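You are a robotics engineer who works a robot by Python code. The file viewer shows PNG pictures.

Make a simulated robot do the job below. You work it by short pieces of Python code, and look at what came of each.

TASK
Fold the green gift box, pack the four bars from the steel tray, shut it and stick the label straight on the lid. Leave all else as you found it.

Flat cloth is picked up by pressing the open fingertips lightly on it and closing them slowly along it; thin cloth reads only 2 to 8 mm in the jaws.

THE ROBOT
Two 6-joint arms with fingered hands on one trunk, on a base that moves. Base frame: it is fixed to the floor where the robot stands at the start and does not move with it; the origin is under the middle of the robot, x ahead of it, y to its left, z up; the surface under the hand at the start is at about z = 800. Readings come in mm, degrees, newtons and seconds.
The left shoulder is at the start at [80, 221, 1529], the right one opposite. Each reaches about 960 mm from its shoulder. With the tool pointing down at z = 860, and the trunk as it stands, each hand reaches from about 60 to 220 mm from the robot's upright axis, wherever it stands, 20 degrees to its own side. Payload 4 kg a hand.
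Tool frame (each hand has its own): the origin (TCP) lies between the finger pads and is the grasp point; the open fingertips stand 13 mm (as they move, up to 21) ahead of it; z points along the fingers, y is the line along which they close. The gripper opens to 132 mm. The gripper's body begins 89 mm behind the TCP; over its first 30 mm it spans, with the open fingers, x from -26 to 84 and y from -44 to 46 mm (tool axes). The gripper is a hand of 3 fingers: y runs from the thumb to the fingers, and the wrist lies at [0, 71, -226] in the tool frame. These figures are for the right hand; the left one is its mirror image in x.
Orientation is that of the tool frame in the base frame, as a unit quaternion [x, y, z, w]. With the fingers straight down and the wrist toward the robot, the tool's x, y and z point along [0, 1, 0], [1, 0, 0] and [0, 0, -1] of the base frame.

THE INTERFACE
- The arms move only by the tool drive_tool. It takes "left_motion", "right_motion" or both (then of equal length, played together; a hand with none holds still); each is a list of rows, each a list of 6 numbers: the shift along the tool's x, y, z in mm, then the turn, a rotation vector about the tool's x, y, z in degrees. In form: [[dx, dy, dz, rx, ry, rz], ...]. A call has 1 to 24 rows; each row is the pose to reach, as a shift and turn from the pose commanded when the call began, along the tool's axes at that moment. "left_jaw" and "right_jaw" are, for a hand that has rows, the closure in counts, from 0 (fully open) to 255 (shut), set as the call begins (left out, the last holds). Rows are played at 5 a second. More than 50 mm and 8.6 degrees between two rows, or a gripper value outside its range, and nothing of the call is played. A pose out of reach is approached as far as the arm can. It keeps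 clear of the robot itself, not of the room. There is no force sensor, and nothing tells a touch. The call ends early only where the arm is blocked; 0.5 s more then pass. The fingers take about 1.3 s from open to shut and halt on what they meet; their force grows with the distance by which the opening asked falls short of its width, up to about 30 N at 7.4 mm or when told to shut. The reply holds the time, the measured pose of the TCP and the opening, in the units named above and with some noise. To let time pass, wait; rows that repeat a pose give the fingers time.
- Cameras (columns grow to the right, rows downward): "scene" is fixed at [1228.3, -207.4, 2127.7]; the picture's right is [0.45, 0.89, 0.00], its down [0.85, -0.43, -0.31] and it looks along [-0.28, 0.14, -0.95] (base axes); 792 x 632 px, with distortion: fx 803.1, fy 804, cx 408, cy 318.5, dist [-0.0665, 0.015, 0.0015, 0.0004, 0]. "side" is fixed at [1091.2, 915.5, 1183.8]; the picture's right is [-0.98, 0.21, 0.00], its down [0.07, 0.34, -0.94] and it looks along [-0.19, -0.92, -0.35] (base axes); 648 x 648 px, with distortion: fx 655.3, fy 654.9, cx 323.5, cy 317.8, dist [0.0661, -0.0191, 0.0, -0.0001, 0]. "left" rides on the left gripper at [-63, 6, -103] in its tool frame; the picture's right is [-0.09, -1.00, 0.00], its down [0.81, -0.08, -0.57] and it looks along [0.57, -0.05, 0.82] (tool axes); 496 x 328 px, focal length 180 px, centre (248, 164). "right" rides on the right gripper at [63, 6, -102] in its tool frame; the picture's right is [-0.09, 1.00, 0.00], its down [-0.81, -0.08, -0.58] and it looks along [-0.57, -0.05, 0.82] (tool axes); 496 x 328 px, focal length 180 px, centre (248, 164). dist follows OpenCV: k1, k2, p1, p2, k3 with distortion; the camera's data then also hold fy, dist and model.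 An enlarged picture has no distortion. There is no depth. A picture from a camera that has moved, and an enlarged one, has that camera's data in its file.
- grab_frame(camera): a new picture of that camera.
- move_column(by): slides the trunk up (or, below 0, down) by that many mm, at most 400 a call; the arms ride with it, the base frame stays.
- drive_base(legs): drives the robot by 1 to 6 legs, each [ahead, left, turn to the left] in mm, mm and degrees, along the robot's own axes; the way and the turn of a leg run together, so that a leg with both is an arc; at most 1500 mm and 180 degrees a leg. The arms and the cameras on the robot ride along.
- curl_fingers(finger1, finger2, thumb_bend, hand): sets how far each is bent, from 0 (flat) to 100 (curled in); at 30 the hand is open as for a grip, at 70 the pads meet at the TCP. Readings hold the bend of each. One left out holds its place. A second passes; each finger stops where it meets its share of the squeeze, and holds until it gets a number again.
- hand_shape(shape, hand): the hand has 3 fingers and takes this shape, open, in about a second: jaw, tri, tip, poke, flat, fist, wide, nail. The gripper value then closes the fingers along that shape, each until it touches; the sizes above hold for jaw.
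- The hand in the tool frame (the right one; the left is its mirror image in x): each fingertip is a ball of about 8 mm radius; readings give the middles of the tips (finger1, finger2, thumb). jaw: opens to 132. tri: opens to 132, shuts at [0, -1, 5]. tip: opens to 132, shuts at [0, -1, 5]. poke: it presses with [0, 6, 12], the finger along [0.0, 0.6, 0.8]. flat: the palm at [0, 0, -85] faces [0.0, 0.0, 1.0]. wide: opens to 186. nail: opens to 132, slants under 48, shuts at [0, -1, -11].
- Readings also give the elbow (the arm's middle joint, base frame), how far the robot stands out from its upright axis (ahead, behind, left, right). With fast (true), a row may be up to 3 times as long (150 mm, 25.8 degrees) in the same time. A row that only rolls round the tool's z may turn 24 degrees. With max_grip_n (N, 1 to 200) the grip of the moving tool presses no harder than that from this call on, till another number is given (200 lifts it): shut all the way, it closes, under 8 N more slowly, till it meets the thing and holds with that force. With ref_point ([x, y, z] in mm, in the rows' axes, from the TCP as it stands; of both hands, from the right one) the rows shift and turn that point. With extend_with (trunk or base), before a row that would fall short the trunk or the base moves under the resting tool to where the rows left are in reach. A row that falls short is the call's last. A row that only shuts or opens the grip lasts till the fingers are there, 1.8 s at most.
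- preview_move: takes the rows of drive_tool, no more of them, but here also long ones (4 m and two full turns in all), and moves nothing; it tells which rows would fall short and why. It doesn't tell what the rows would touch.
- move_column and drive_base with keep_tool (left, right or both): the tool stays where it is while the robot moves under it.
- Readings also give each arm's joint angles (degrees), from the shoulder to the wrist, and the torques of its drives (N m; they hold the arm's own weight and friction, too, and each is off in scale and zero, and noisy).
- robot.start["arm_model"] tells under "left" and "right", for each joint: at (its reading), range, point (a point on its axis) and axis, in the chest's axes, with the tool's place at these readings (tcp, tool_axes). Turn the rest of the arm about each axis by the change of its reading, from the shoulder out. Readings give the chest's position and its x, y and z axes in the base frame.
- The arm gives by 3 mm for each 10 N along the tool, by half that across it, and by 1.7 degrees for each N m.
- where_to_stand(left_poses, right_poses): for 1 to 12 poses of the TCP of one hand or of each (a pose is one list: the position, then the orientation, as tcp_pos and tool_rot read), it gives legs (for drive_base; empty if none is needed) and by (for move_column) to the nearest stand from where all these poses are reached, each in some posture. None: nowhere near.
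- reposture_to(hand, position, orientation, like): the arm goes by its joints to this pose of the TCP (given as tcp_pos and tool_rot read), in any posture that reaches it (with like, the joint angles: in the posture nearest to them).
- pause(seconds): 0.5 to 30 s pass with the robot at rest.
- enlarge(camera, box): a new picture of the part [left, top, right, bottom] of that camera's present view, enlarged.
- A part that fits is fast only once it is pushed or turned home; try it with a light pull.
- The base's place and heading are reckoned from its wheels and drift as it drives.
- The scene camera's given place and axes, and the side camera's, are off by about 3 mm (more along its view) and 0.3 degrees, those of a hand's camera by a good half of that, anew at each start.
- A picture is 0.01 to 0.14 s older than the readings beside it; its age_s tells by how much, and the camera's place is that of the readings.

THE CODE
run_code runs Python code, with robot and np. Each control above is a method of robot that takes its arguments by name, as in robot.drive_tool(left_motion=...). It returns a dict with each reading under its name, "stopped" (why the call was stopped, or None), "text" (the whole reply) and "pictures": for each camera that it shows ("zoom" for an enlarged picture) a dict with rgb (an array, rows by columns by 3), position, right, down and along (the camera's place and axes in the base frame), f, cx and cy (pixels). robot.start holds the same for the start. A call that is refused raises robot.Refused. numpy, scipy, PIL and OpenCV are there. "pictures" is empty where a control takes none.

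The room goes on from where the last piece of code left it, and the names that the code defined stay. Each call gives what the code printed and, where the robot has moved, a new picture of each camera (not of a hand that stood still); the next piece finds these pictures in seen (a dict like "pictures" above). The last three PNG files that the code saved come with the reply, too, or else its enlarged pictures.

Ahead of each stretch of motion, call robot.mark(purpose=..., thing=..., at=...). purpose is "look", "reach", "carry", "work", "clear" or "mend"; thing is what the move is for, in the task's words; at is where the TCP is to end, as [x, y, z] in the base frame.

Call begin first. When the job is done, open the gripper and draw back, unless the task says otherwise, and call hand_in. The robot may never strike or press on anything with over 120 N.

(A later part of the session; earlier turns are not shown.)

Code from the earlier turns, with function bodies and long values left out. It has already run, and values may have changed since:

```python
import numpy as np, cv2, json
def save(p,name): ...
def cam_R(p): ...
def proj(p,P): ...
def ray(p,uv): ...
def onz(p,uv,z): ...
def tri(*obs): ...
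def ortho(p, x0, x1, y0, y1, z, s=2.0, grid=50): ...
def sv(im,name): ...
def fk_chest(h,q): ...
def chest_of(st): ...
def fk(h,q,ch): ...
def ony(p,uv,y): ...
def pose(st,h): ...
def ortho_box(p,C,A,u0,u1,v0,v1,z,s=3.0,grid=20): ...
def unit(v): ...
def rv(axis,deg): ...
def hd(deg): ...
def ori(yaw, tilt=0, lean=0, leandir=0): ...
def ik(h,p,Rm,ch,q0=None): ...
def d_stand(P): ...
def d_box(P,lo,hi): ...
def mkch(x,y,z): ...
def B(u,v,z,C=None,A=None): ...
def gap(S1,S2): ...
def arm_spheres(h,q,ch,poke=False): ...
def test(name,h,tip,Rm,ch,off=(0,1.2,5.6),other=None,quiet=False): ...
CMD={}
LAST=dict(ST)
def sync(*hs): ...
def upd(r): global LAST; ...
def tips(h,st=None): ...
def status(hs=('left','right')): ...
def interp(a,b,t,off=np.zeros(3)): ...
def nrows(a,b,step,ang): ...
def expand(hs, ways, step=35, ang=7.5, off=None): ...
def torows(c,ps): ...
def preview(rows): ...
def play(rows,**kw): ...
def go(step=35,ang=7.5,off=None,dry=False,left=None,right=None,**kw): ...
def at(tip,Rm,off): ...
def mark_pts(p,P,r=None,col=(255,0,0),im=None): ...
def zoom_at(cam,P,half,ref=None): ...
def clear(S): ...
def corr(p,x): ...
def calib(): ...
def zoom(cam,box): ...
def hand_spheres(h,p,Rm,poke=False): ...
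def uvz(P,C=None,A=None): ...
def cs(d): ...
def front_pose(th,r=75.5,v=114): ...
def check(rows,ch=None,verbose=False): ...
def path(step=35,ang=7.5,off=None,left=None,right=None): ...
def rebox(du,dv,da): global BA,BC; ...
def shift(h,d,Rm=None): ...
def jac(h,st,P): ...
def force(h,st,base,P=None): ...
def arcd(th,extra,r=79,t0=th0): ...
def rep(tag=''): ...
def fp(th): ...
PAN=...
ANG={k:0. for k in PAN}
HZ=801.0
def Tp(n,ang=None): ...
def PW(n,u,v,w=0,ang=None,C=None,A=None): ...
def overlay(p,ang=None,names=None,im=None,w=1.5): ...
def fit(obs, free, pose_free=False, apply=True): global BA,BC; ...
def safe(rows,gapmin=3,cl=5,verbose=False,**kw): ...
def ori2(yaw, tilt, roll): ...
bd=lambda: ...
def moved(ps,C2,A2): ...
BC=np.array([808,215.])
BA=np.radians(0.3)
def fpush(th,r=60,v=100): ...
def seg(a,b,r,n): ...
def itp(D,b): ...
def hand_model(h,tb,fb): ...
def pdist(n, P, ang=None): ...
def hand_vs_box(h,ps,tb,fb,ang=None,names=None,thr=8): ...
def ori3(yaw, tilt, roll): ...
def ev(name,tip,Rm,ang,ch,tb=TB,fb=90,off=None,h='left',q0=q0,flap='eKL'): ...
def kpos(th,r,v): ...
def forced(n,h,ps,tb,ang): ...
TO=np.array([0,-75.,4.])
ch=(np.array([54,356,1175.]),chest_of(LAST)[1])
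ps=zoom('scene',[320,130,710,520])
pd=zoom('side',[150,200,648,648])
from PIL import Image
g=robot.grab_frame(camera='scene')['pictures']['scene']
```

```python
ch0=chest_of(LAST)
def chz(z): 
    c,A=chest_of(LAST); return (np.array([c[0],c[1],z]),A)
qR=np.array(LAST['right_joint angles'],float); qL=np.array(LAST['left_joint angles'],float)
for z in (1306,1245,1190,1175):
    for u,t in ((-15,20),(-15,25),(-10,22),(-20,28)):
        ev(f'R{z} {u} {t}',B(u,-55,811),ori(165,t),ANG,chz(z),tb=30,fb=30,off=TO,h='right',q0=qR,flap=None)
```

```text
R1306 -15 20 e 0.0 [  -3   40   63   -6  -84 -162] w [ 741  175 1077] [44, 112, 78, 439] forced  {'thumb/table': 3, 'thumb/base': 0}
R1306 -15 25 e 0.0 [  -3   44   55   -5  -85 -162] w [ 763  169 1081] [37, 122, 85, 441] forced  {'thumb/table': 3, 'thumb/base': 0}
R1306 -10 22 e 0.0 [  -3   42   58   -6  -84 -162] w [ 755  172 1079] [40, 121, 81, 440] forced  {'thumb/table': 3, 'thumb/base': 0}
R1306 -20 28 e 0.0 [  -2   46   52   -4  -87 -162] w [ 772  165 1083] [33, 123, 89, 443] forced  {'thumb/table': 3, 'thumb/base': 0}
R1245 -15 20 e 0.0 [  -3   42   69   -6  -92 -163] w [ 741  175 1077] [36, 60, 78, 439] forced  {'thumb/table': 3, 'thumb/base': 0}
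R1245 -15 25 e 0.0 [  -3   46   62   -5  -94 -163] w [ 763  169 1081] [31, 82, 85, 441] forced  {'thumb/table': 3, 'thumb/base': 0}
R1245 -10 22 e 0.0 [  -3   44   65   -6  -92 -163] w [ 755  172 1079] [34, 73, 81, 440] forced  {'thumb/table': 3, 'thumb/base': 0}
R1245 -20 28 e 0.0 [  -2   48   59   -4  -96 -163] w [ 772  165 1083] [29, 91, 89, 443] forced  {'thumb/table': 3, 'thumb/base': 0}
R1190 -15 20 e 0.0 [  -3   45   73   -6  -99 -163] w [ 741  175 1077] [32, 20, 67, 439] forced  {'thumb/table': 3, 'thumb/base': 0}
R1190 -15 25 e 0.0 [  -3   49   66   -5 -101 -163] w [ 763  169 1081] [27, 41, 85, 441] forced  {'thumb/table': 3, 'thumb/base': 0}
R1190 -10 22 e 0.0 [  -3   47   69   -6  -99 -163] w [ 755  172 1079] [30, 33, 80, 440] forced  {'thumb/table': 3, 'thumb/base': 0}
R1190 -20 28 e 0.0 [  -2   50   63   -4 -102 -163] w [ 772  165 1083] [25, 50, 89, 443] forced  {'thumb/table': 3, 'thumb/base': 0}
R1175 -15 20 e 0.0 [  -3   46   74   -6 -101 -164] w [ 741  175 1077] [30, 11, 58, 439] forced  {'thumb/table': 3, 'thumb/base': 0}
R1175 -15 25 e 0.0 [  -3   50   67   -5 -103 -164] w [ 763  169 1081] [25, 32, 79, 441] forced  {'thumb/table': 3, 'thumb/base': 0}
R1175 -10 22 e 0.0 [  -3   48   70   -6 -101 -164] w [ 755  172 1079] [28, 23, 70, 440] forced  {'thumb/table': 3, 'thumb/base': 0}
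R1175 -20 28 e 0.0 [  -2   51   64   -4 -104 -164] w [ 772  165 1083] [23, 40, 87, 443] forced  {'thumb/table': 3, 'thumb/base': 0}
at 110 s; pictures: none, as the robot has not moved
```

```python
RH=at(B(-15,-55,811),ori(165,25),TO)
def up(ps,dz): return (ps[0]+np.array([0,0,dz]),ps[1])
OS=ori3(-62,85,15)
LS=at(B(110,224,836),OS,TO)
DZ=131
r1=(np.array([825,167,880.]),ori(156,12)); r2=up(RH,45); r3=up(RH,6)
Lf=up(LS,DZ)
l1=interp(CMD['left'],Lf,0.35,np.zeros(3)); l2=interp(CMD['left'],Lf,0.75,np.zeros(3))
rows=path(40,8,None,left=[l1,l2,Lf],right=[r1,r2,r3])
check(rows,verbose=True)
for i,(a,b) in enumerate(zip(rows['left'],rows['right'])):
    print(i,hand_vs_box('left',a,30,30,thr=20),hand_vs_box('right',b,30,30,thr=20))
qe=ik('left',*Lf,chest_of(LAST),qL)[0]
ev('LS',B(110,224,836),OS,ANG,chz(1175),tb=30,fb=30,off=TO,q0=qe)
ev('LS0',B(110,204,811),OS,ANG,chz(1175),tb=30,fb=30,off=TO,q0=qe)
```

```text
0 | l e 0.0 dq  9 [ -18   26   94   10 -105    0] [239, 143, 102, 248] | r e 0.0 dq  6 [  -5   49   43  -23  -60 -141] [51, 159, 61, 414] gap 92
 1 | l e 0.0 dq  9 [ -15   27   93   11 -101   -9] [263, 161, 106, 227] | r e 0.0 dq  6 [  -4   52   42  -18  -66 -146] [48, 174, 88, 436] gap 118
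 2 | l e 0.0 dq  9 [-11  29  90  14 -97 -18] [288, 182, 111, 208] | r e 0.0 dq  5 [  -3   55   40  -13  -71 -151] [53, 193, 114, 446] gap 145
 3 | l e 0.0 dq  8 [ -9  30  87  16 -93 -26] [311, 201, 119, 189] | r e 0.0 dq  7 [  -3   52   47  -11  -77 -155] [46, 176, 119, 446] gap 153
 4 | l e 0.0 dq  8 [ -6  33  83  19 -89 -34] [335, 222, 128, 174] | r e 0.0 dq  5 [  -3   50   52   -8  -82 -158] [41, 162, 123, 446] gap 164
 5 | l e 0.0 dq  8 [ -4  36  78  22 -86 -42] [360, 245, 140, 163] | r e 0.0 dq  5 [  -3   47   56   -6  -87 -160] [39, 150, 127, 446] gap 178
 6 | l e 0.0 dq  9 [ -2  39  72  26 -82 -50] [385, 269, 156, 153] | r e 0.0 dq  5 [  -3   45   60   -5  -92 -163] [39, 139, 130, 446] gap 194
 7 | l e 0.0 dq 12 [  1  45  62  31 -77 -62] [419, 301, 183, 144] | r e 0.0 dq  3 [  -3   45   58   -5  -89 -162] [38, 131, 111, 443] gap 209
 8 | l e 0.0 dq 14 [  3  52  48  37 -71 -75] [453, 335, 196, 139] | r e 0.0 dq  3 [  -3   44   56   -5  -86 -162] [37, 124, 91, 442] gap 230
rows 9 {'err': 0, 'gap': 92, 'dq': 14, 'stand': 37, 'disp': 124, 'table': 61, 'basket': 139}
0 {'thumb/F': 10, 'thumb/eFL': 8} {'thumb/table': 19, 'thumb/base': 18, 'thumb/K': 16, 'fing/base': 18}
1 {'thumb/F': 16, 'thumb/eFL': 4} {}
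2 {} {}
3 {} {'fing/F': 11}
4 {} {'fing/F': 17}
5 {} {}
6 {} {}
7 {} {}
8 {} {'thumb/table': 9, 'thumb/base': 6}
LS        e 0.0 [  3  52  48  37 -71 -75] w [792 610 997] [454, 285, 65, 58] forced 0 {}
LS0       e 0.0 [  1  52  45  37 -67 -76] w [791 590 972] [444, 275, 40, 40] forced 14 {'thumb/table': 3, 'thumb/eKL': 0}
at 110 s; pictures: none, as the robot has not moved
```

```python
l1=up(l1,35); l2=up(l2,15)
rows=path(42,8.3,None,left=[l1,l2,Lf],right=[r1,r2,r3])
for i,(a,b) in enumerate(zip(rows['left'],rows['right'])):
    print(i,hand_vs_box('left',a,30,30,thr=15),hand_vs_box('right',b,30,30,thr=15))
robot.mark(purpose='reach',thing='back wall of the gift box (left hand) and its floor to hold it (right hand)',at=[float(x) for x in LS[0]])
r=safe(rows,left_jaw=0,right_jaw=0)
r=upd(robot.move_column(by=-DZ,keep_tool='right')); print(r['text'][:300])
cR=CMD['right']; sync('left'); status()
```

```text
0 {'thumb/F': 11, 'thumb/eFL': 11} {}
1 {} {}
2 {} {}
3 {} {'fing/F': 11}
4 {} {}
5 {} {}
6 {} {}
7 {} {}
8 {} {'thumb/table': 9, 'thumb/base': 6}
rows 9 {'err': 0, 'gap': 88, 'dq': 14, 'stand': 37, 'disp': 124, 'table': 61, 'basket': 139}
clock: 114.7
left_tcp_pos: [913.5, 425.0, 905.4]
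left_tool_rot: [0.733, 0.083, 0.245, 0.629]
left_width: 130.8
left_shape: jaw
left_bend: [30.0, 30.0, 31.0]
left_fingertips: [[-11.7, 73.9, 5.2], [11.2, 73.8, 5.4], [-0.7, -75.5, 3.1]]
left_joint angles: [2.6, 52.1, 0.0, 47.6, 37.4, -70.9, -75.9]
left
l tcp [913.5 425.  905.4] off [0. 0. 0.] [0. 0. 0.] w 130.8 q [  3  52  48  37 -71 -76] {'stand': 453, 'disp': 285, 'table': 60, 'basket': 54}
   tips [[892.0, 401.0, 973.1], [911.9, 410.7, 978.8], [928.4, 436.7, 832.2]] bend [30.0, 30.0, 31.0] tq [-0.17, 15.69, -3.73, 5.17, 1.01, 0.82, -0.25]
r tcp [734.1 176.3 852.1] off [-0.1 -0.8 -0.2] [0.2 0.1 0.2] w 131.0 q [  -3   50   68   -4 -104 -164] {'stand': 25, 'disp': 31, 'table': 78, 'basket': 442}
   tips [[663.9, 182.3, 879.3], [671.4, 205.6, 879.0], [798.7, 159.1, 817.1]] bend [30.0, 30.0, 30.0] tq [0.3, 31.18, 1.66, 3.75, -0.12, 0.28, 0.05]
chest [54.9, 355.5, 1175.8] t 114.7 gap 256
at 115 s; pictures: scene, right, left, side
```

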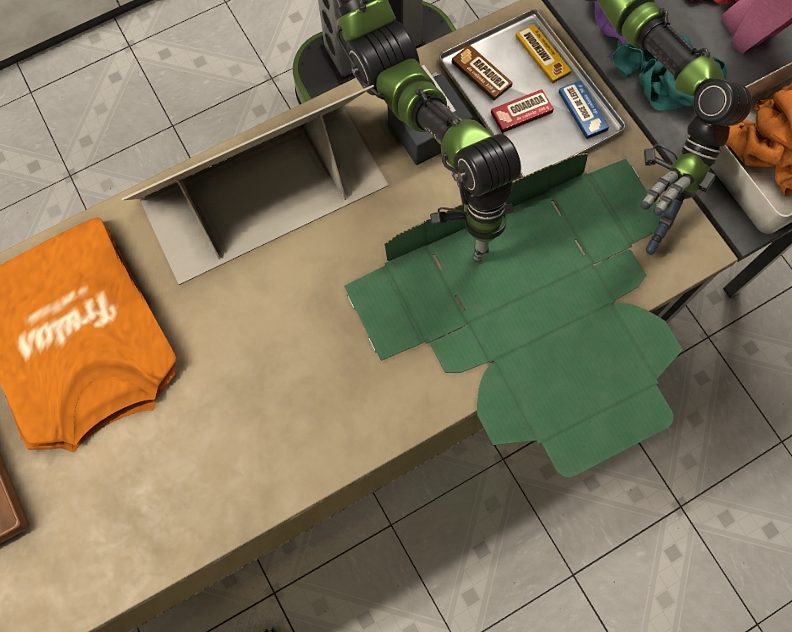

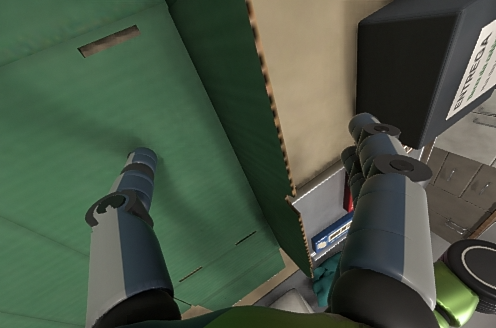

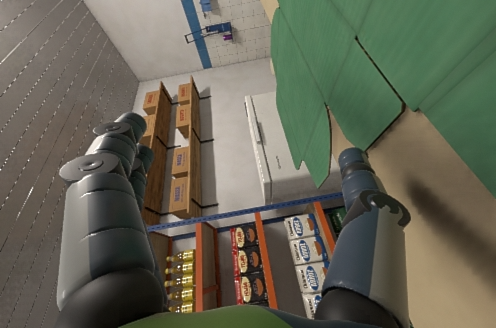

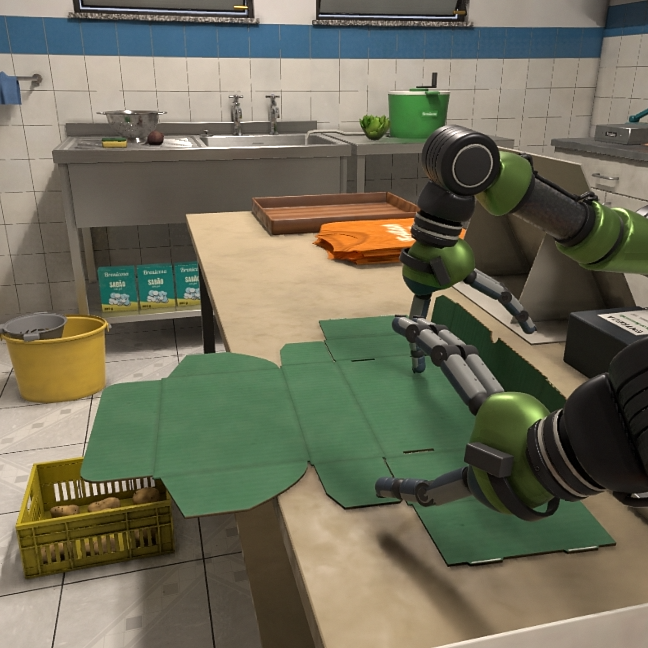

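```python
bl=list(LAST['left_joint torques']); br=list(LAST['right_joint torques'])
TOm=np.array([-0.5,-75.3,3.5])
def LP(u,v,z,O,off=None): return at(B(u,v,z),O,TOm if off is None else off)
robot.mark(purpose='reach',thing='back ear of the gift box',at=[float(x) for x in LP(110,209,811,OS)[0]])
rows=path(14,8,None,left=[LP(110,213,818,OS),LP(110,210,811,OS)],right=[shift('right',(0,0,-8)),shift('right',(0,0,-16))])
r=safe(rows,left_jaw=0,max_grip_n=26); status()
print('tip',uvz(tips('left')[2]),'FL',force('left',LAST,bl)[0],'FR',force('right',LAST,br)[0])
p=zoom_at('side',B(110,204,805),55); save(p,'a.png')
p2=zoom_at('scene',B(110,204,805),66); save(p2,'b.png')
```

```text
rows 3 {'err': 0, 'gap': 243, 'dq': 1, 'stand': 25, 'disp': 27, 'table': 40, 'basket': 38}
l tcp [909.2 412.  886. ] off [-2.5  0.4  2.1] [-0.2  0.1 -0.2] w 130.8 q [  2  52  45  38 -68 -77] {'stand': 447, 'disp': 279, 'table': 41, 'basket': 38}
   tips [[887.6, 388.1, 953.7], [907.5, 397.9, 959.5], [924.3, 423.5, 812.8]] bend [30.0, 30.0, 31.0] tq [-0.95, 14.84, -3.73, 5.21, 0.91, 0.58, -0.17]
r tcp [736.6 176.2 843.9] off [ 2.4 -0.9  7.6] [-0.5 -2.1  0.1] w 131.0 q [  -3   48   69   -5 -101 -164] {'stand': 26, 'disp': 25, 'table': 72, 'basket': 442}
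   tips [[665.4, 182.7, 868.3], [673.0, 206.0, 868.0], [799.1, 160.2, 810.0]] bend [30.0, 30.0, 30.0] tq [0.15, 15.39, 1.67, -0.66, -0.03, 0.94, 0.14]
chest [53.3, 355.9, 1176.2] t 116.0 gap 245
tip [107.2 210.4 812.8] FL [-0.4 -0.3 -0.7] FR [  5.5  -0.1 -19.9]
at 116 s; pictures: scene, right, left, side, a.png, b.png
```

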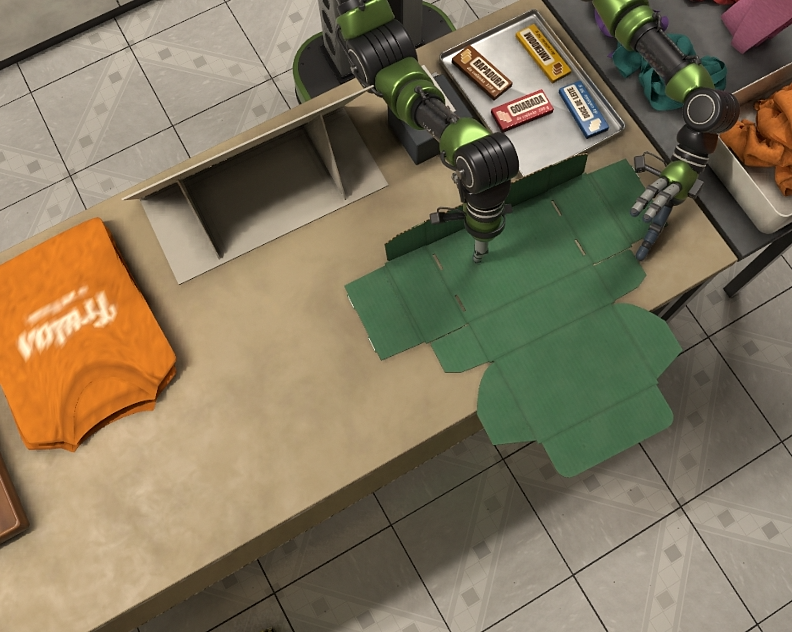

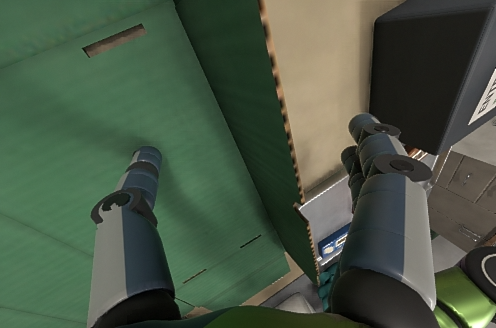

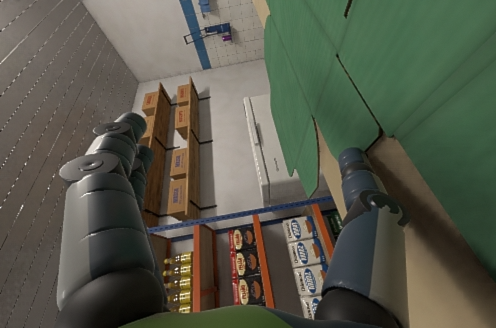

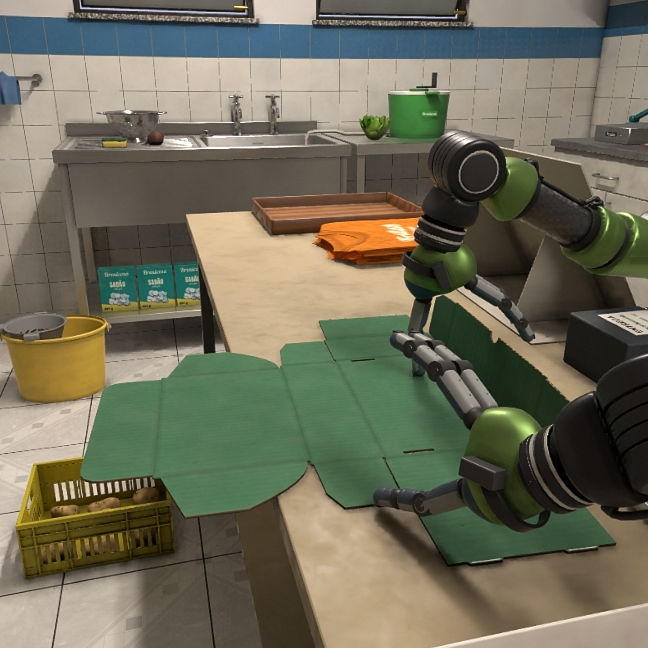

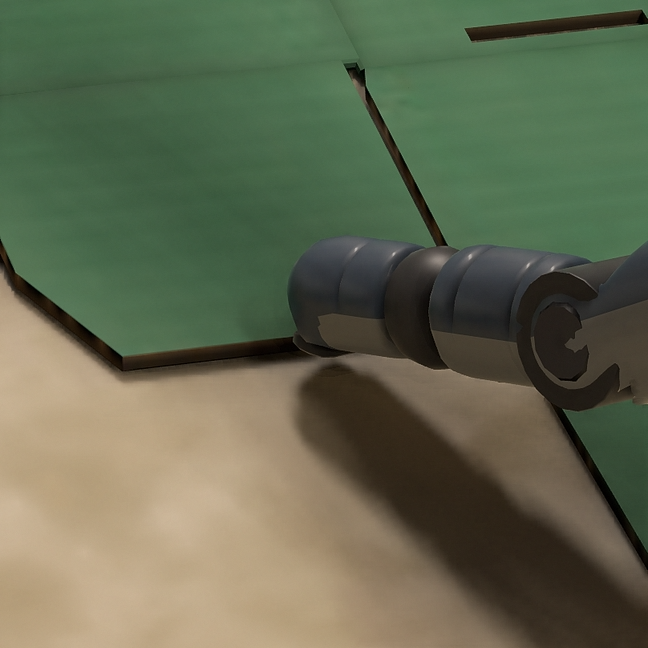

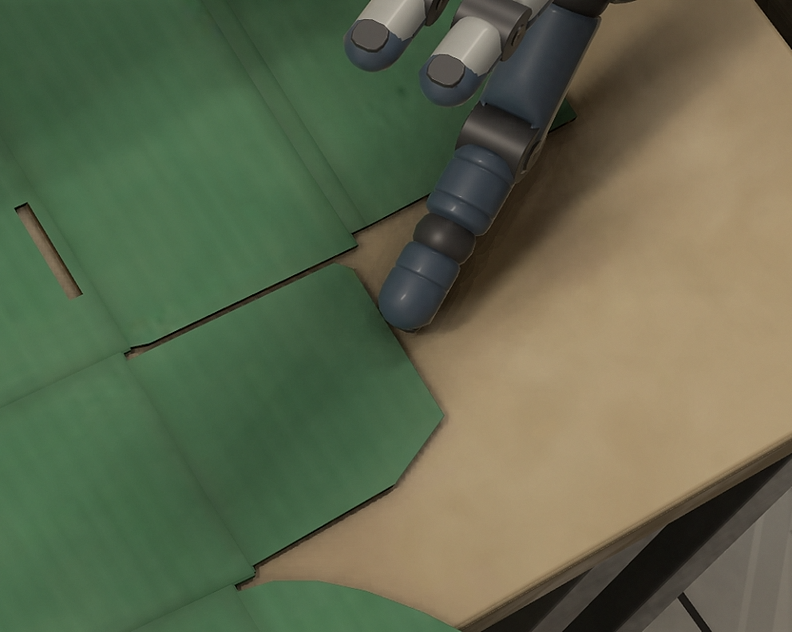

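```python
robot.mark(purpose='work',thing='back ear of the gift box: get the nail under its edge',at=[float(x) for x in LP(112,199,808,OS)[0]])
rows=path(14,8,None,left=[LP(111,208,808,OS),LP(112,199.5,808,OS)],right=[shift('right',(-1,0,-2)),shift('right',(-2,0,-3))])
r=safe(rows); status()
print('tip',uvz(tips('left')[2]),'FL',force('left',LAST,bl)[0],'FR',force('right',LAST,br)[0])
p=zoom_at('side',B(110,204,805),55); save(p,'a.png')
p2=zoom_at('scene',B(110,204,805),66); sv(overlay(p2),'b.png')
```

```text
rows 2 {'err': 0, 'gap': 234, 'dq': 2, 'stand': 25, 'disp': 26, 'table': 37, 'basket': 36}
l tcp [910.5 401.8 884.5] off [-3.   0.7  3.6] [ 0.  -0.3 -0.1] w 131.6 q [  1  52  44  37 -66 -77] {'stand': 445, 'disp': 277, 'table': 41, 'basket': 41}
   tips [[888.4, 377.7, 952.0], [908.3, 387.4, 957.9], [927.2, 411.9, 814.9]] bend [30.0, 30.0, 29.0] tq [-1.47, 12.39, -2.71, 4.17, 0.33, -0.12, -0.15]
r tcp [733.5 177.4 843.4] off [ 1.3  0.3 10.1] [-0.6 -2.4  0.4] w 131.1 q [  -3   48   70   -5 -101 -164] {'stand': 30, 'disp': 24, 'table': 71, 'basket': 439}
   tips [[662.2, 183.5, 867.5], [669.6, 206.8, 867.2], [798.0, 160.6, 810.7]] bend [30.0, 30.0, 27.0] tq [1.57, 12.33, 1.71, -1.57, -0.52, 1.79, 0.07]
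chest [51.7, 358.5, 1178.1] t 117.0 gap 235
tip [110.3 198.8 814.9] FL [-1.9  0.1 -3.3] FR [  9.8  -2.4 -25.1]
at 117 s; pictures: scene, left, side, a.png, b.png
```

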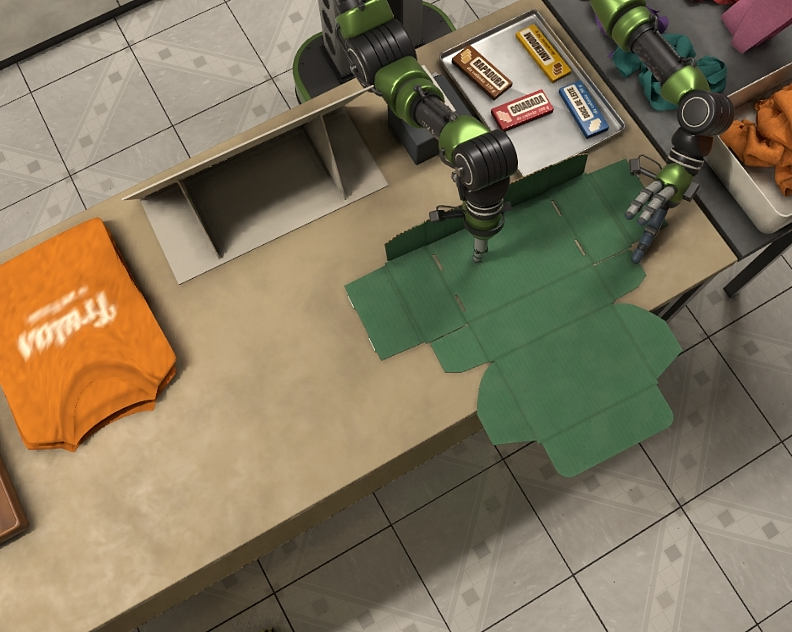

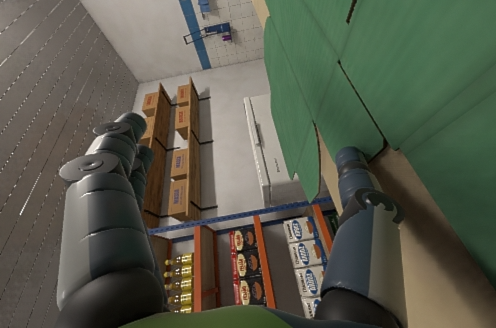

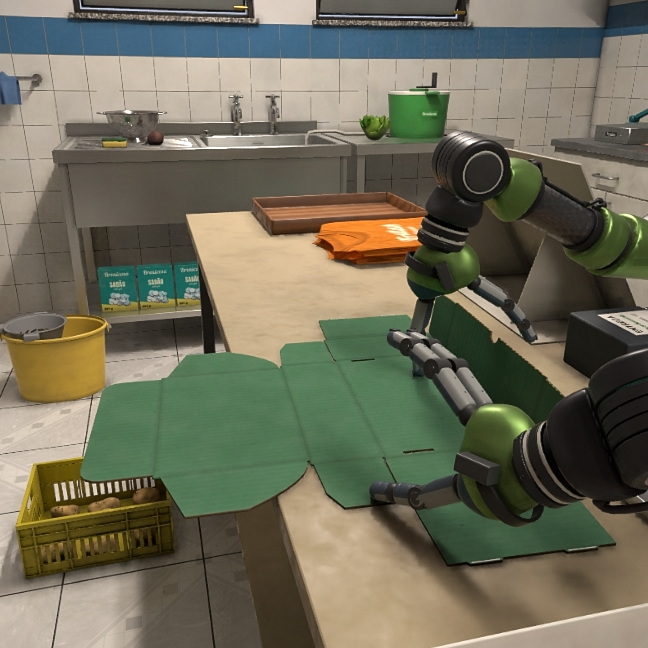

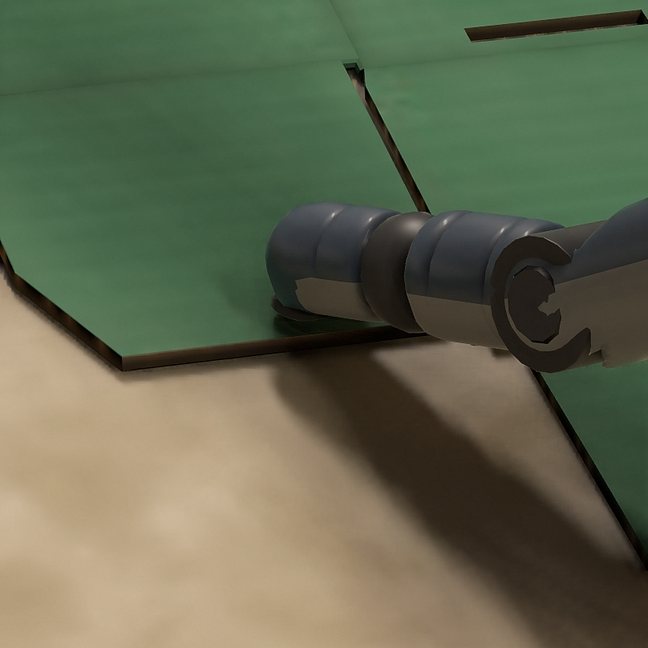

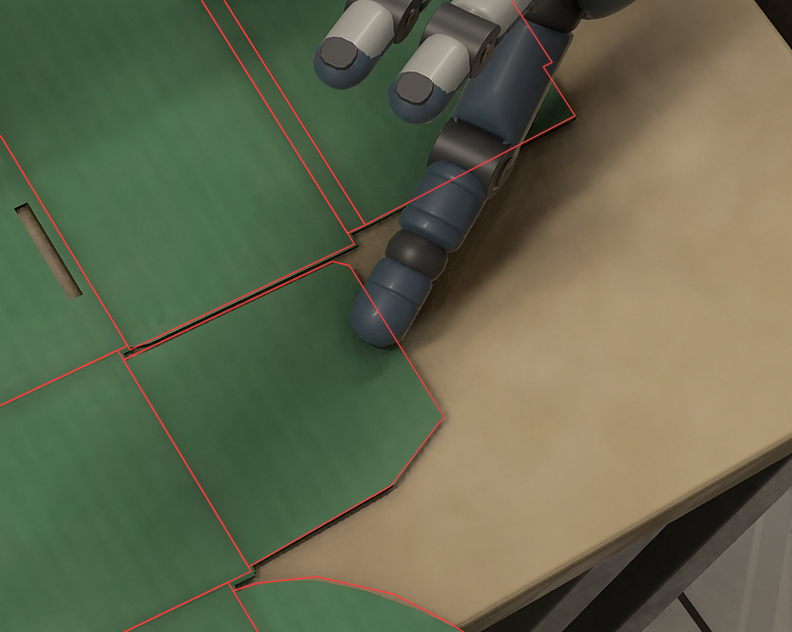

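```python
OS2=ori3(-62,81,12)
robot.mark(purpose='mend',thing='back ear of the gift box: set the nail on the table at its edge',at=[float(x) for x in LP(112,210,804.5,OS2)[0]])
rows=path(16,8,None,left=[LP(112,214,809,OS2),LP(112,214,804.5,OS2),LP(112,210,804.5,OS2)])
r=safe(rows); status()
print('tip',uvz(tips('left')[2]),LAST['left_fingertips'][2],'FL',force('left',LAST,bl)[0],'FR',force('right',LAST,br)[0])
p=zoom_at('side',B(110,204,805),55); im=np.asarray(p['rgb']).astype(np.uint8); sv(cv2.resize(im[180:460,200:480],None,fx=3,fy=3,interpolation=cv2.INTER_CUBIC),'a.png')
p2=zoom_at('scene',B(110,204,805),66); sv(overlay(p2),'b.png')
```

```text
rows 3 {'err': 0, 'gap': 242, 'dq': 7, 'stand': 445, 'disp': 287, 'table': 42, 'basket': 49}
l tcp [915.9 411.8 881.4] off [-3.6  3.   3.5] [ 0.2 -0.2  0.1] w 131.2 q [  1  56  39  34 -69 -75] {'stand': 447, 'disp': 285, 'table': 44, 'basket': 51}
   tips [[899.6, 384.7, 949.4], [919.8, 394.5, 954.1], [926.8, 424.9, 811.2]] bend [30.0, 30.0, 30.0] tq [-1.02, 12.06, -4.74, 3.64, -0.14, 0.11, -0.19]
r tcp [732.5 177.7 844.4] off [ 0.3  0.6 11.1] [-0.6 -2.4  0.2] w 130.2 q [  -3   48   70   -5 -101 -164] {'stand': 30, 'disp': 22, 'table': 69, 'basket': 439}
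   tips [[661.2, 184.0, 868.5], [668.7, 207.3, 868.2], [797.7, 161.0, 812.2]] bend [30.0, 30.0, 31.0] tq [2.05, 14.38, 1.6, -1.38, -0.56, 2.09, 0.07]
chest [49.7, 358.0, 1176.1] t 118.2 gap 245
tip [109.7 211.8 811.2] [0.5, -72.1, 4.8] FL [-0.6  1.  -4.9] FR [ 11.   -2.5 -23.8]
at 118 s; pictures: scene, left, side, a.png, b.png
```

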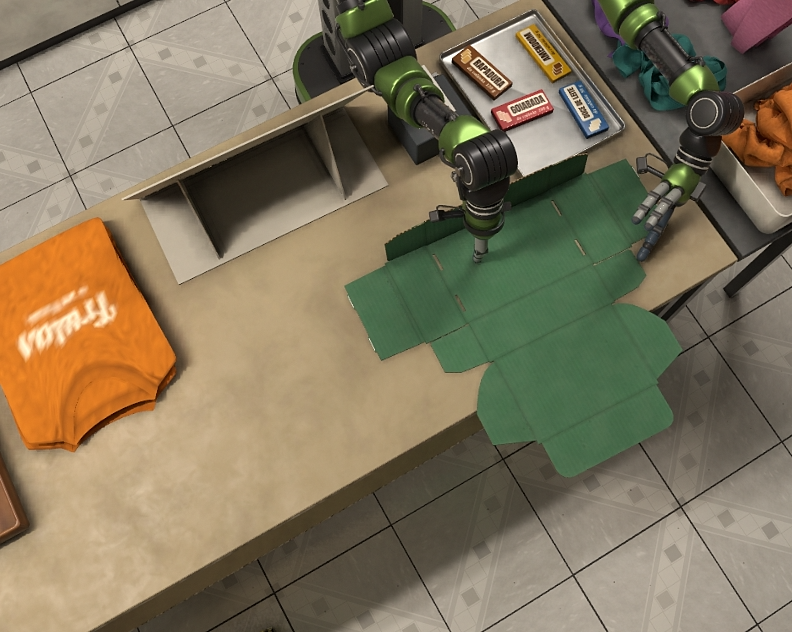

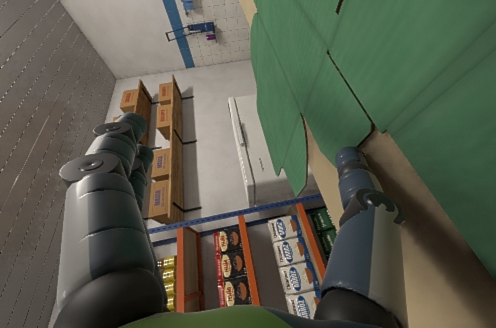

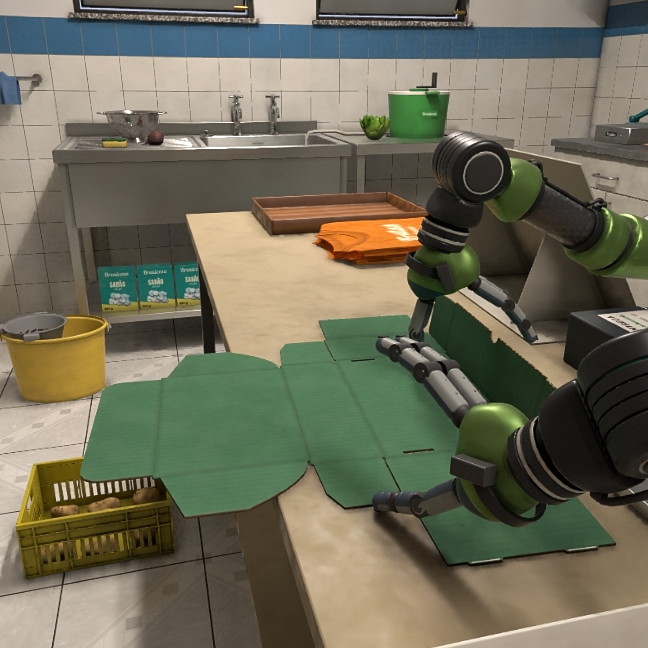

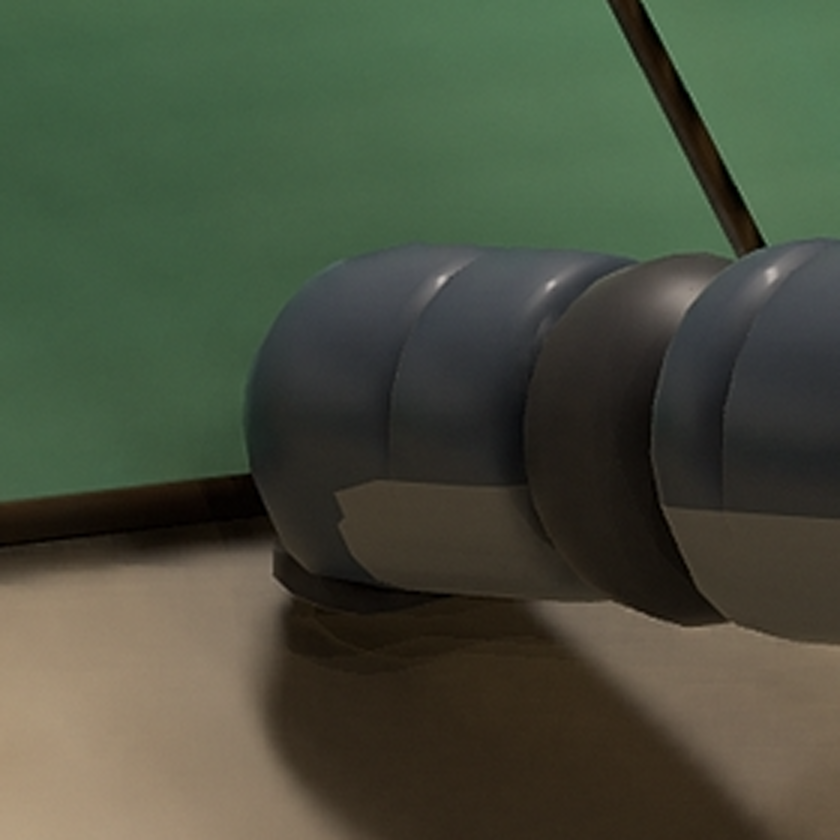

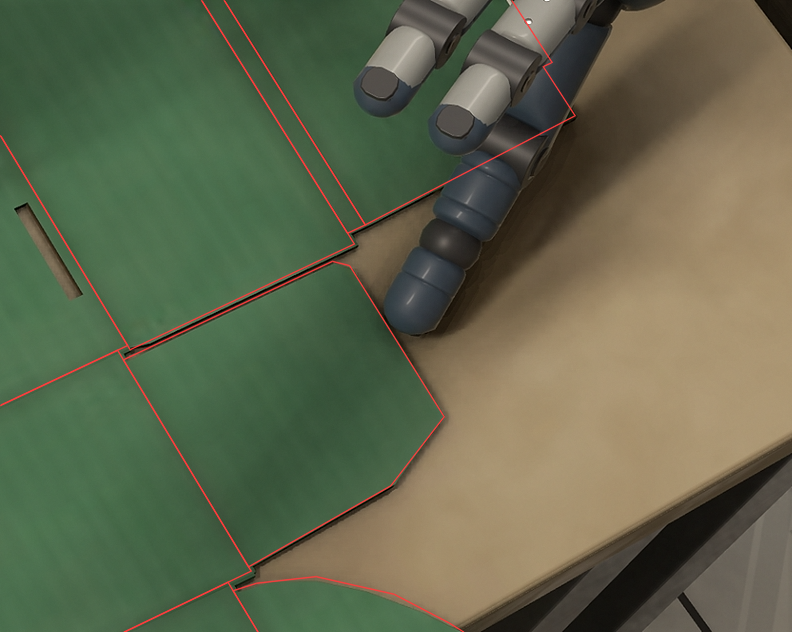

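```python
robot.mark(purpose='work',thing='back ear of the gift box: push the nail against its edge',at=[float(x) for x in LP(112,198,805,OS2)[0]])
rows=path(6,8,None,left=[LP(112,198,805,OS2)])
r=safe(rows); status()
print('tip',uvz(tips('left')[2]),LAST['left_fingertips'][2],'FL',force('left',LAST,bl)[0],'FR',force('right',LAST,br)[0])
p=zoom_at('side',B(110,204,805),55); im=np.asarray(p['rgb']).astype(np.uint8); sv(cv2.resize(im[180:460,200:480],None,fx=3,fy=3,interpolation=cv2.INTER_CUBIC),'a.png')
p2=zoom_at('scene',B(110,204,805),66); sv(overlay(p2),'b.png')
```

```text
rows 3 {'err': 0, 'gap': 231, 'dq': 3, 'stand': 439, 'disp': 280, 'table': 42, 'basket': 52}
l tcp [919.6 404.8 885.4] off [0.3 8.  7. ] [ 1.3 -0.4  0.4] w 131.3 q [  0  56  40  32 -69 -73] {'stand': 441, 'disp': 281, 'table': 51, 'basket': 62}
   tips [[903.2, 376.3, 952.8], [923.4, 386.1, 957.8], [930.1, 421.9, 811.4]] bend [30.0, 30.0, 30.0] tq [-5.69, 8.73, -4.34, 1.8, 0.44, -0.95, -0.32]
r tcp [733.1 176.6 844.4] off [ 0.9 -0.5 11.1] [-0.7 -2.7 -0. ] w 131.0 q [  -3   48   70   -5 -101 -164] {'stand': 30, 'disp': 24, 'table': 71, 'basket': 439}
   tips [[661.7, 183.3, 868.1], [669.3, 206.5, 867.8], [803.2, 157.3, 812.5]] bend [30.0, 30.0, 27.0] tq [1.03, 15.71, 1.79, -1.03, 0.07, 0.68, 0.05]
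chest [49.8, 358.0, 1177.2] t 119.4 gap 236
tip [113.  208.9 811.4] [0.2, -76.6, 3.0] FL [-1.9 -4.5 -8.2] FR [  5.3  -0.5 -19.7]
at 119 s; pictures: scene, left, side, a.png, b.png
```

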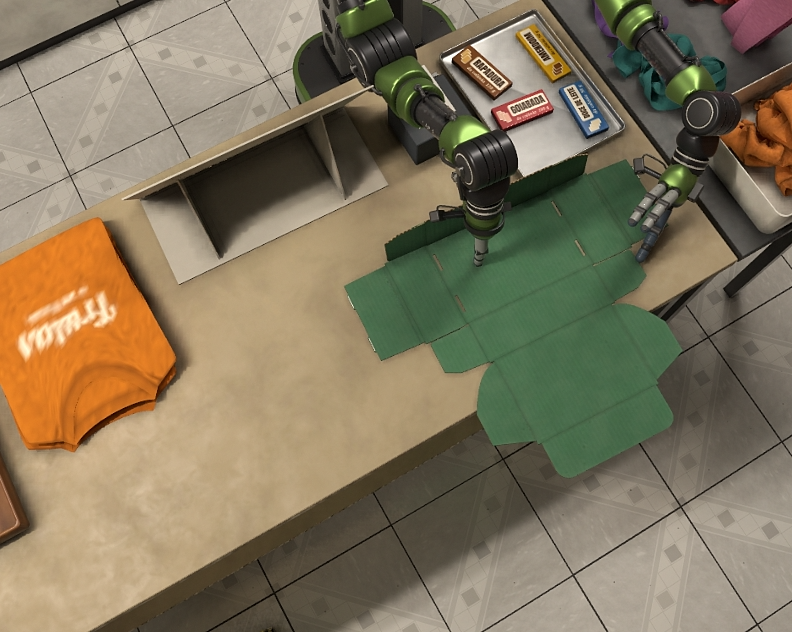

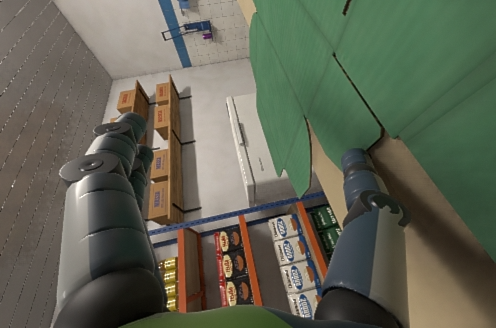

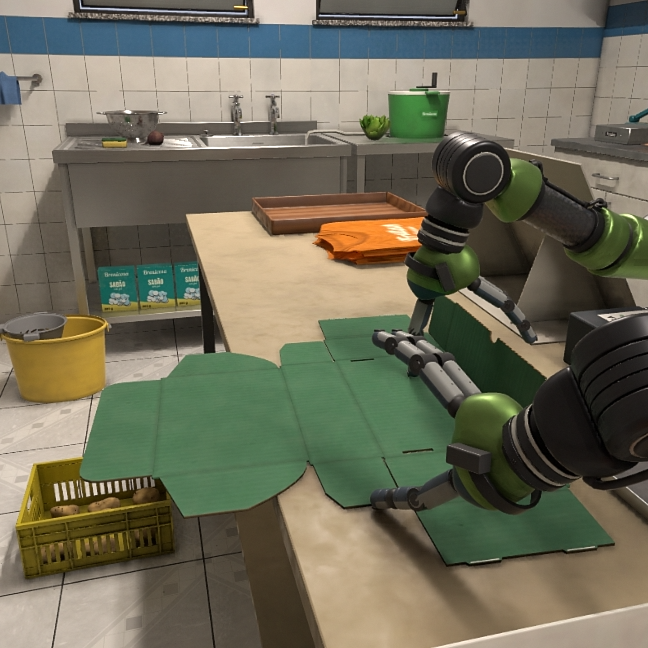

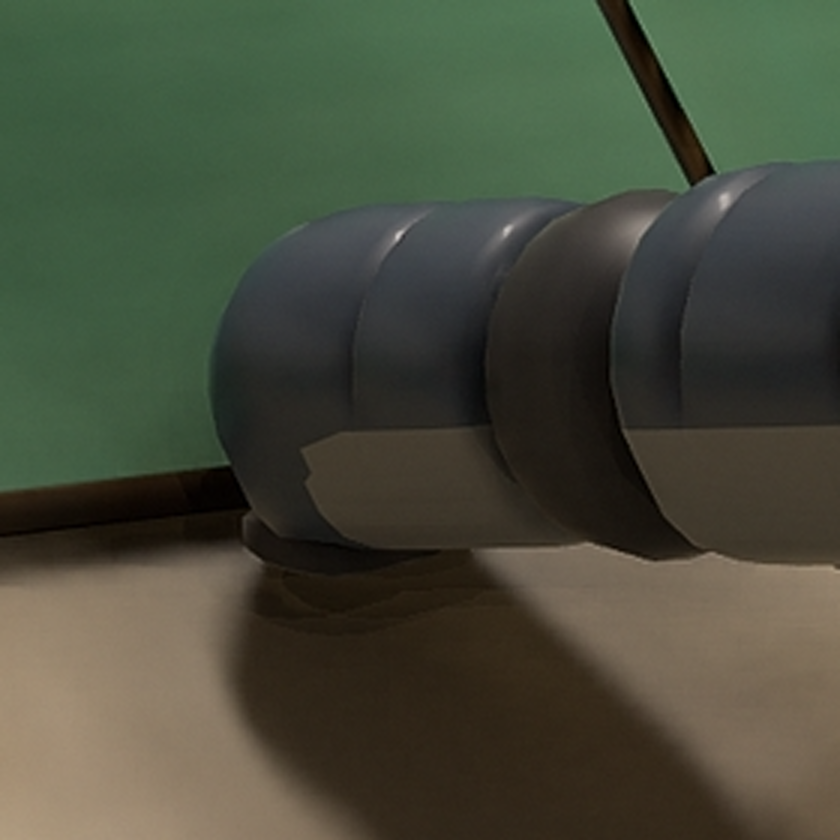

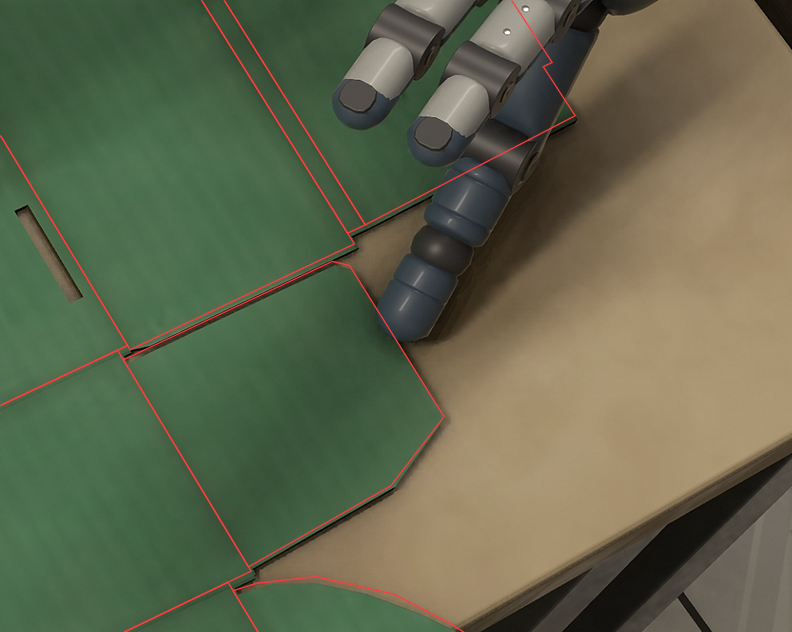

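```python
def earL(phi,P,u=112):
    c,s=cs(phi); return LP(u,129.5+(77.5-P)*c,808.3+(77.5-P)*s,OS2)
robot.mark(purpose='work',thing='back ear of the gift box: lift it',at=[float(x) for x in earL(16,11)[0]])
rows=path(8,8,None,left=[earL(0,11,111),earL(4,11,111),earL(10,11,111),earL(16,11,111)])
r=safe(rows); status(['left'])
print('tip',uvz(tips('left')[2]),LAST['left_fingertips'][2],'FL',force('left',LAST,bl)[0],'FR',force('right',LAST,br)[0])
p=zoom_at('side',B(110,204,815),55); save(p,'a.png')
p2=zoom_at('scene',B(110,204,805),66); sv(overlay(p2),'b.png')
```

```text
rows 4 {'err': 0, 'gap': 226, 'dq': 3, 'stand': 437, 'disp': 278, 'table': 46, 'basket': 60}
l tcp [917.7 399.3 899.9] off [-0.6  7.1 -0.1] [ 1.4 -0.7  0.2] w 131.2 q [  0  55  45  31 -72 -71] {'stand': 440, 'disp': 277, 'table': 66, 'basket': 78}
   tips [[900.9, 370.8, 967.2], [921.0, 380.4, 972.2], [928.6, 417.9, 823.8]] bend [30.0, 30.0, 29.0] tq [-6.0, 13.21, -3.66, 5.69, 3.02, -1.12, -0.36]
chest [52.3, 358.9, 1177.0] t 120.8 gap 
tip [111.6 204.8 823.8] [0.3, -79.1, 2.2] FL [-8.1 -6.2  2.9] FR [ -1.    2.2 -19.8]
at 121 s; pictures: scene, left, side, a.png, b.png
```

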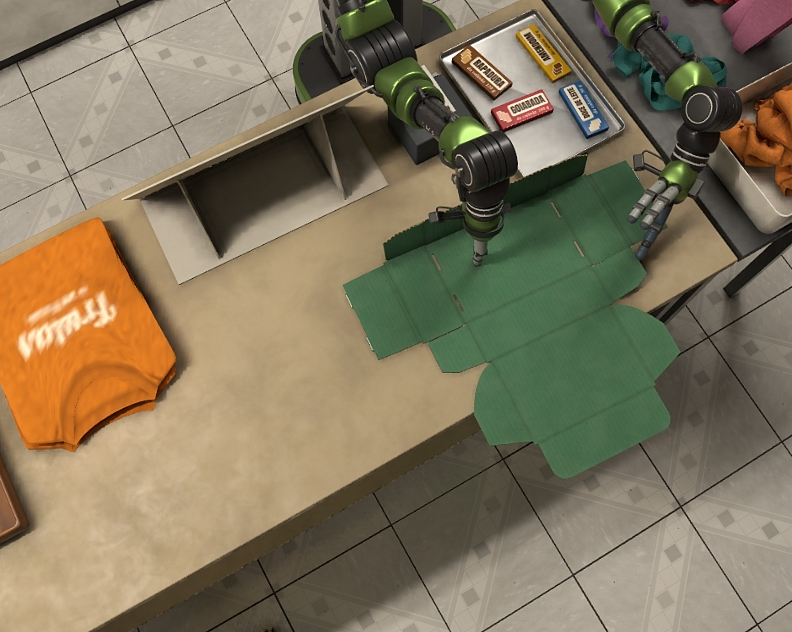

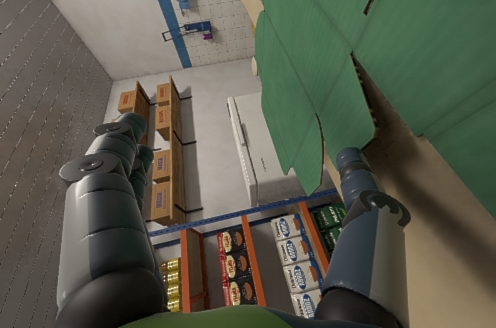

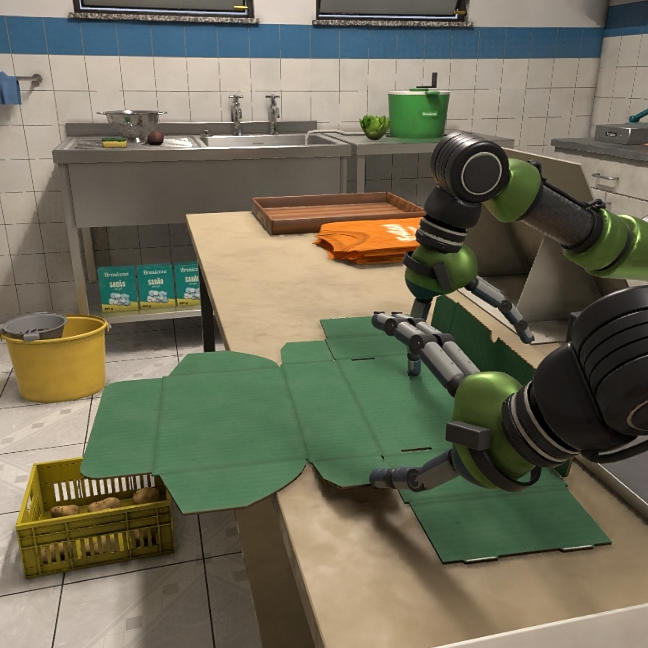

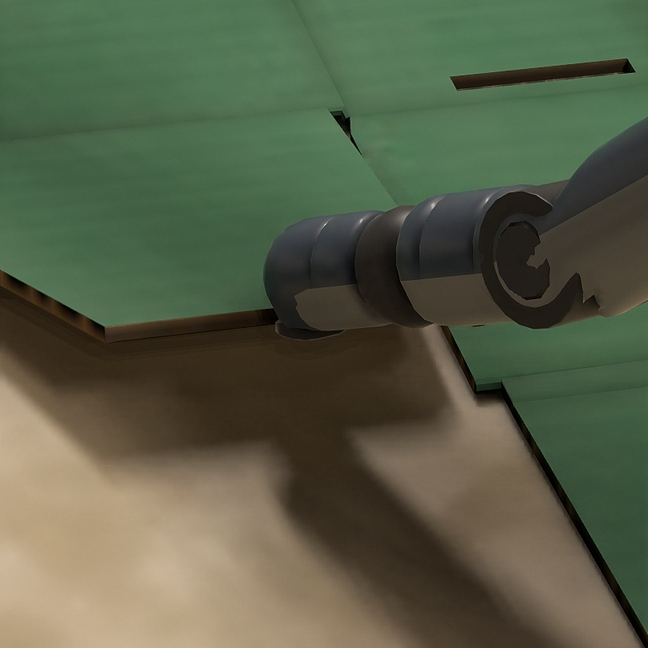

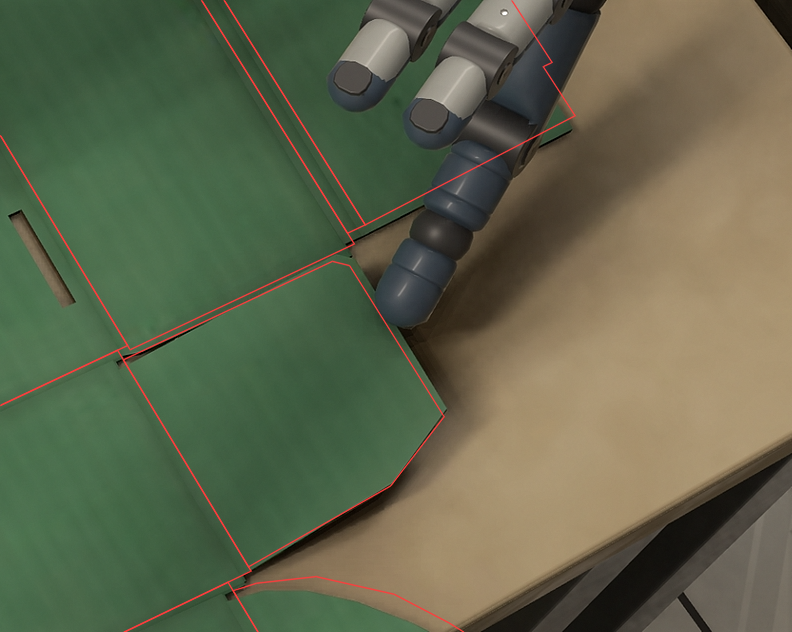

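```python
robot.mark(purpose='work',thing='back ear of the gift box: lift it',at=[float(x) for x in earL(53,9)[0]])
rows=path(12,8,None,left=[earL(24,10.5,113),earL(32,10,113),earL(40,9.5,113),earL(47,9,113),earL(53,9,113)])
r=safe(rows); status(['left'])
print('tip',uvz(tips('left')[2]),LAST['left_fingertips'][2],'FL',force('left',LAST,bl)[0],'FR',force('right',LAST,br)[0])
p=zoom_at('side',B(110,184,835),70); save(p,'a.png')
p2=zoom('scene',[320,130,710,520]); sv(overlay(p2),'b.png')
```

```text
rows 5 {'err': 0, 'gap': 204, 'dq': 3, 'stand': 426, 'disp': 270, 'table': 73, 'basket': 87}
l tcp [916.5 369.4 937.6] off [-3.4 -0.1  1.2] [-0.  -0.1 -0.1] w 131.8 q [ -3  56  48  31 -75 -67] {'stand': 423, 'disp': 265, 'table': 101, 'basket': 121}
   tips [[900.3, 342.7, 1005.8], [920.5, 352.4, 1010.4], [927.1, 383.2, 864.4]] bend [30.0, 30.0, 28.0] tq [-0.38, 15.3, -3.85, 5.59, 0.86, 0.85, -0.32]
chest [53.1, 355.7, 1176.9] t 123.1 gap 
tip [110.6 170.1 864.4] [0.2, -75.1, 4.2] FL [-0.   0.4 -0. ] FR [ -4.7   3.5 -19.2]
at 123 s; pictures: scene, left, side, a.png, b.png
```

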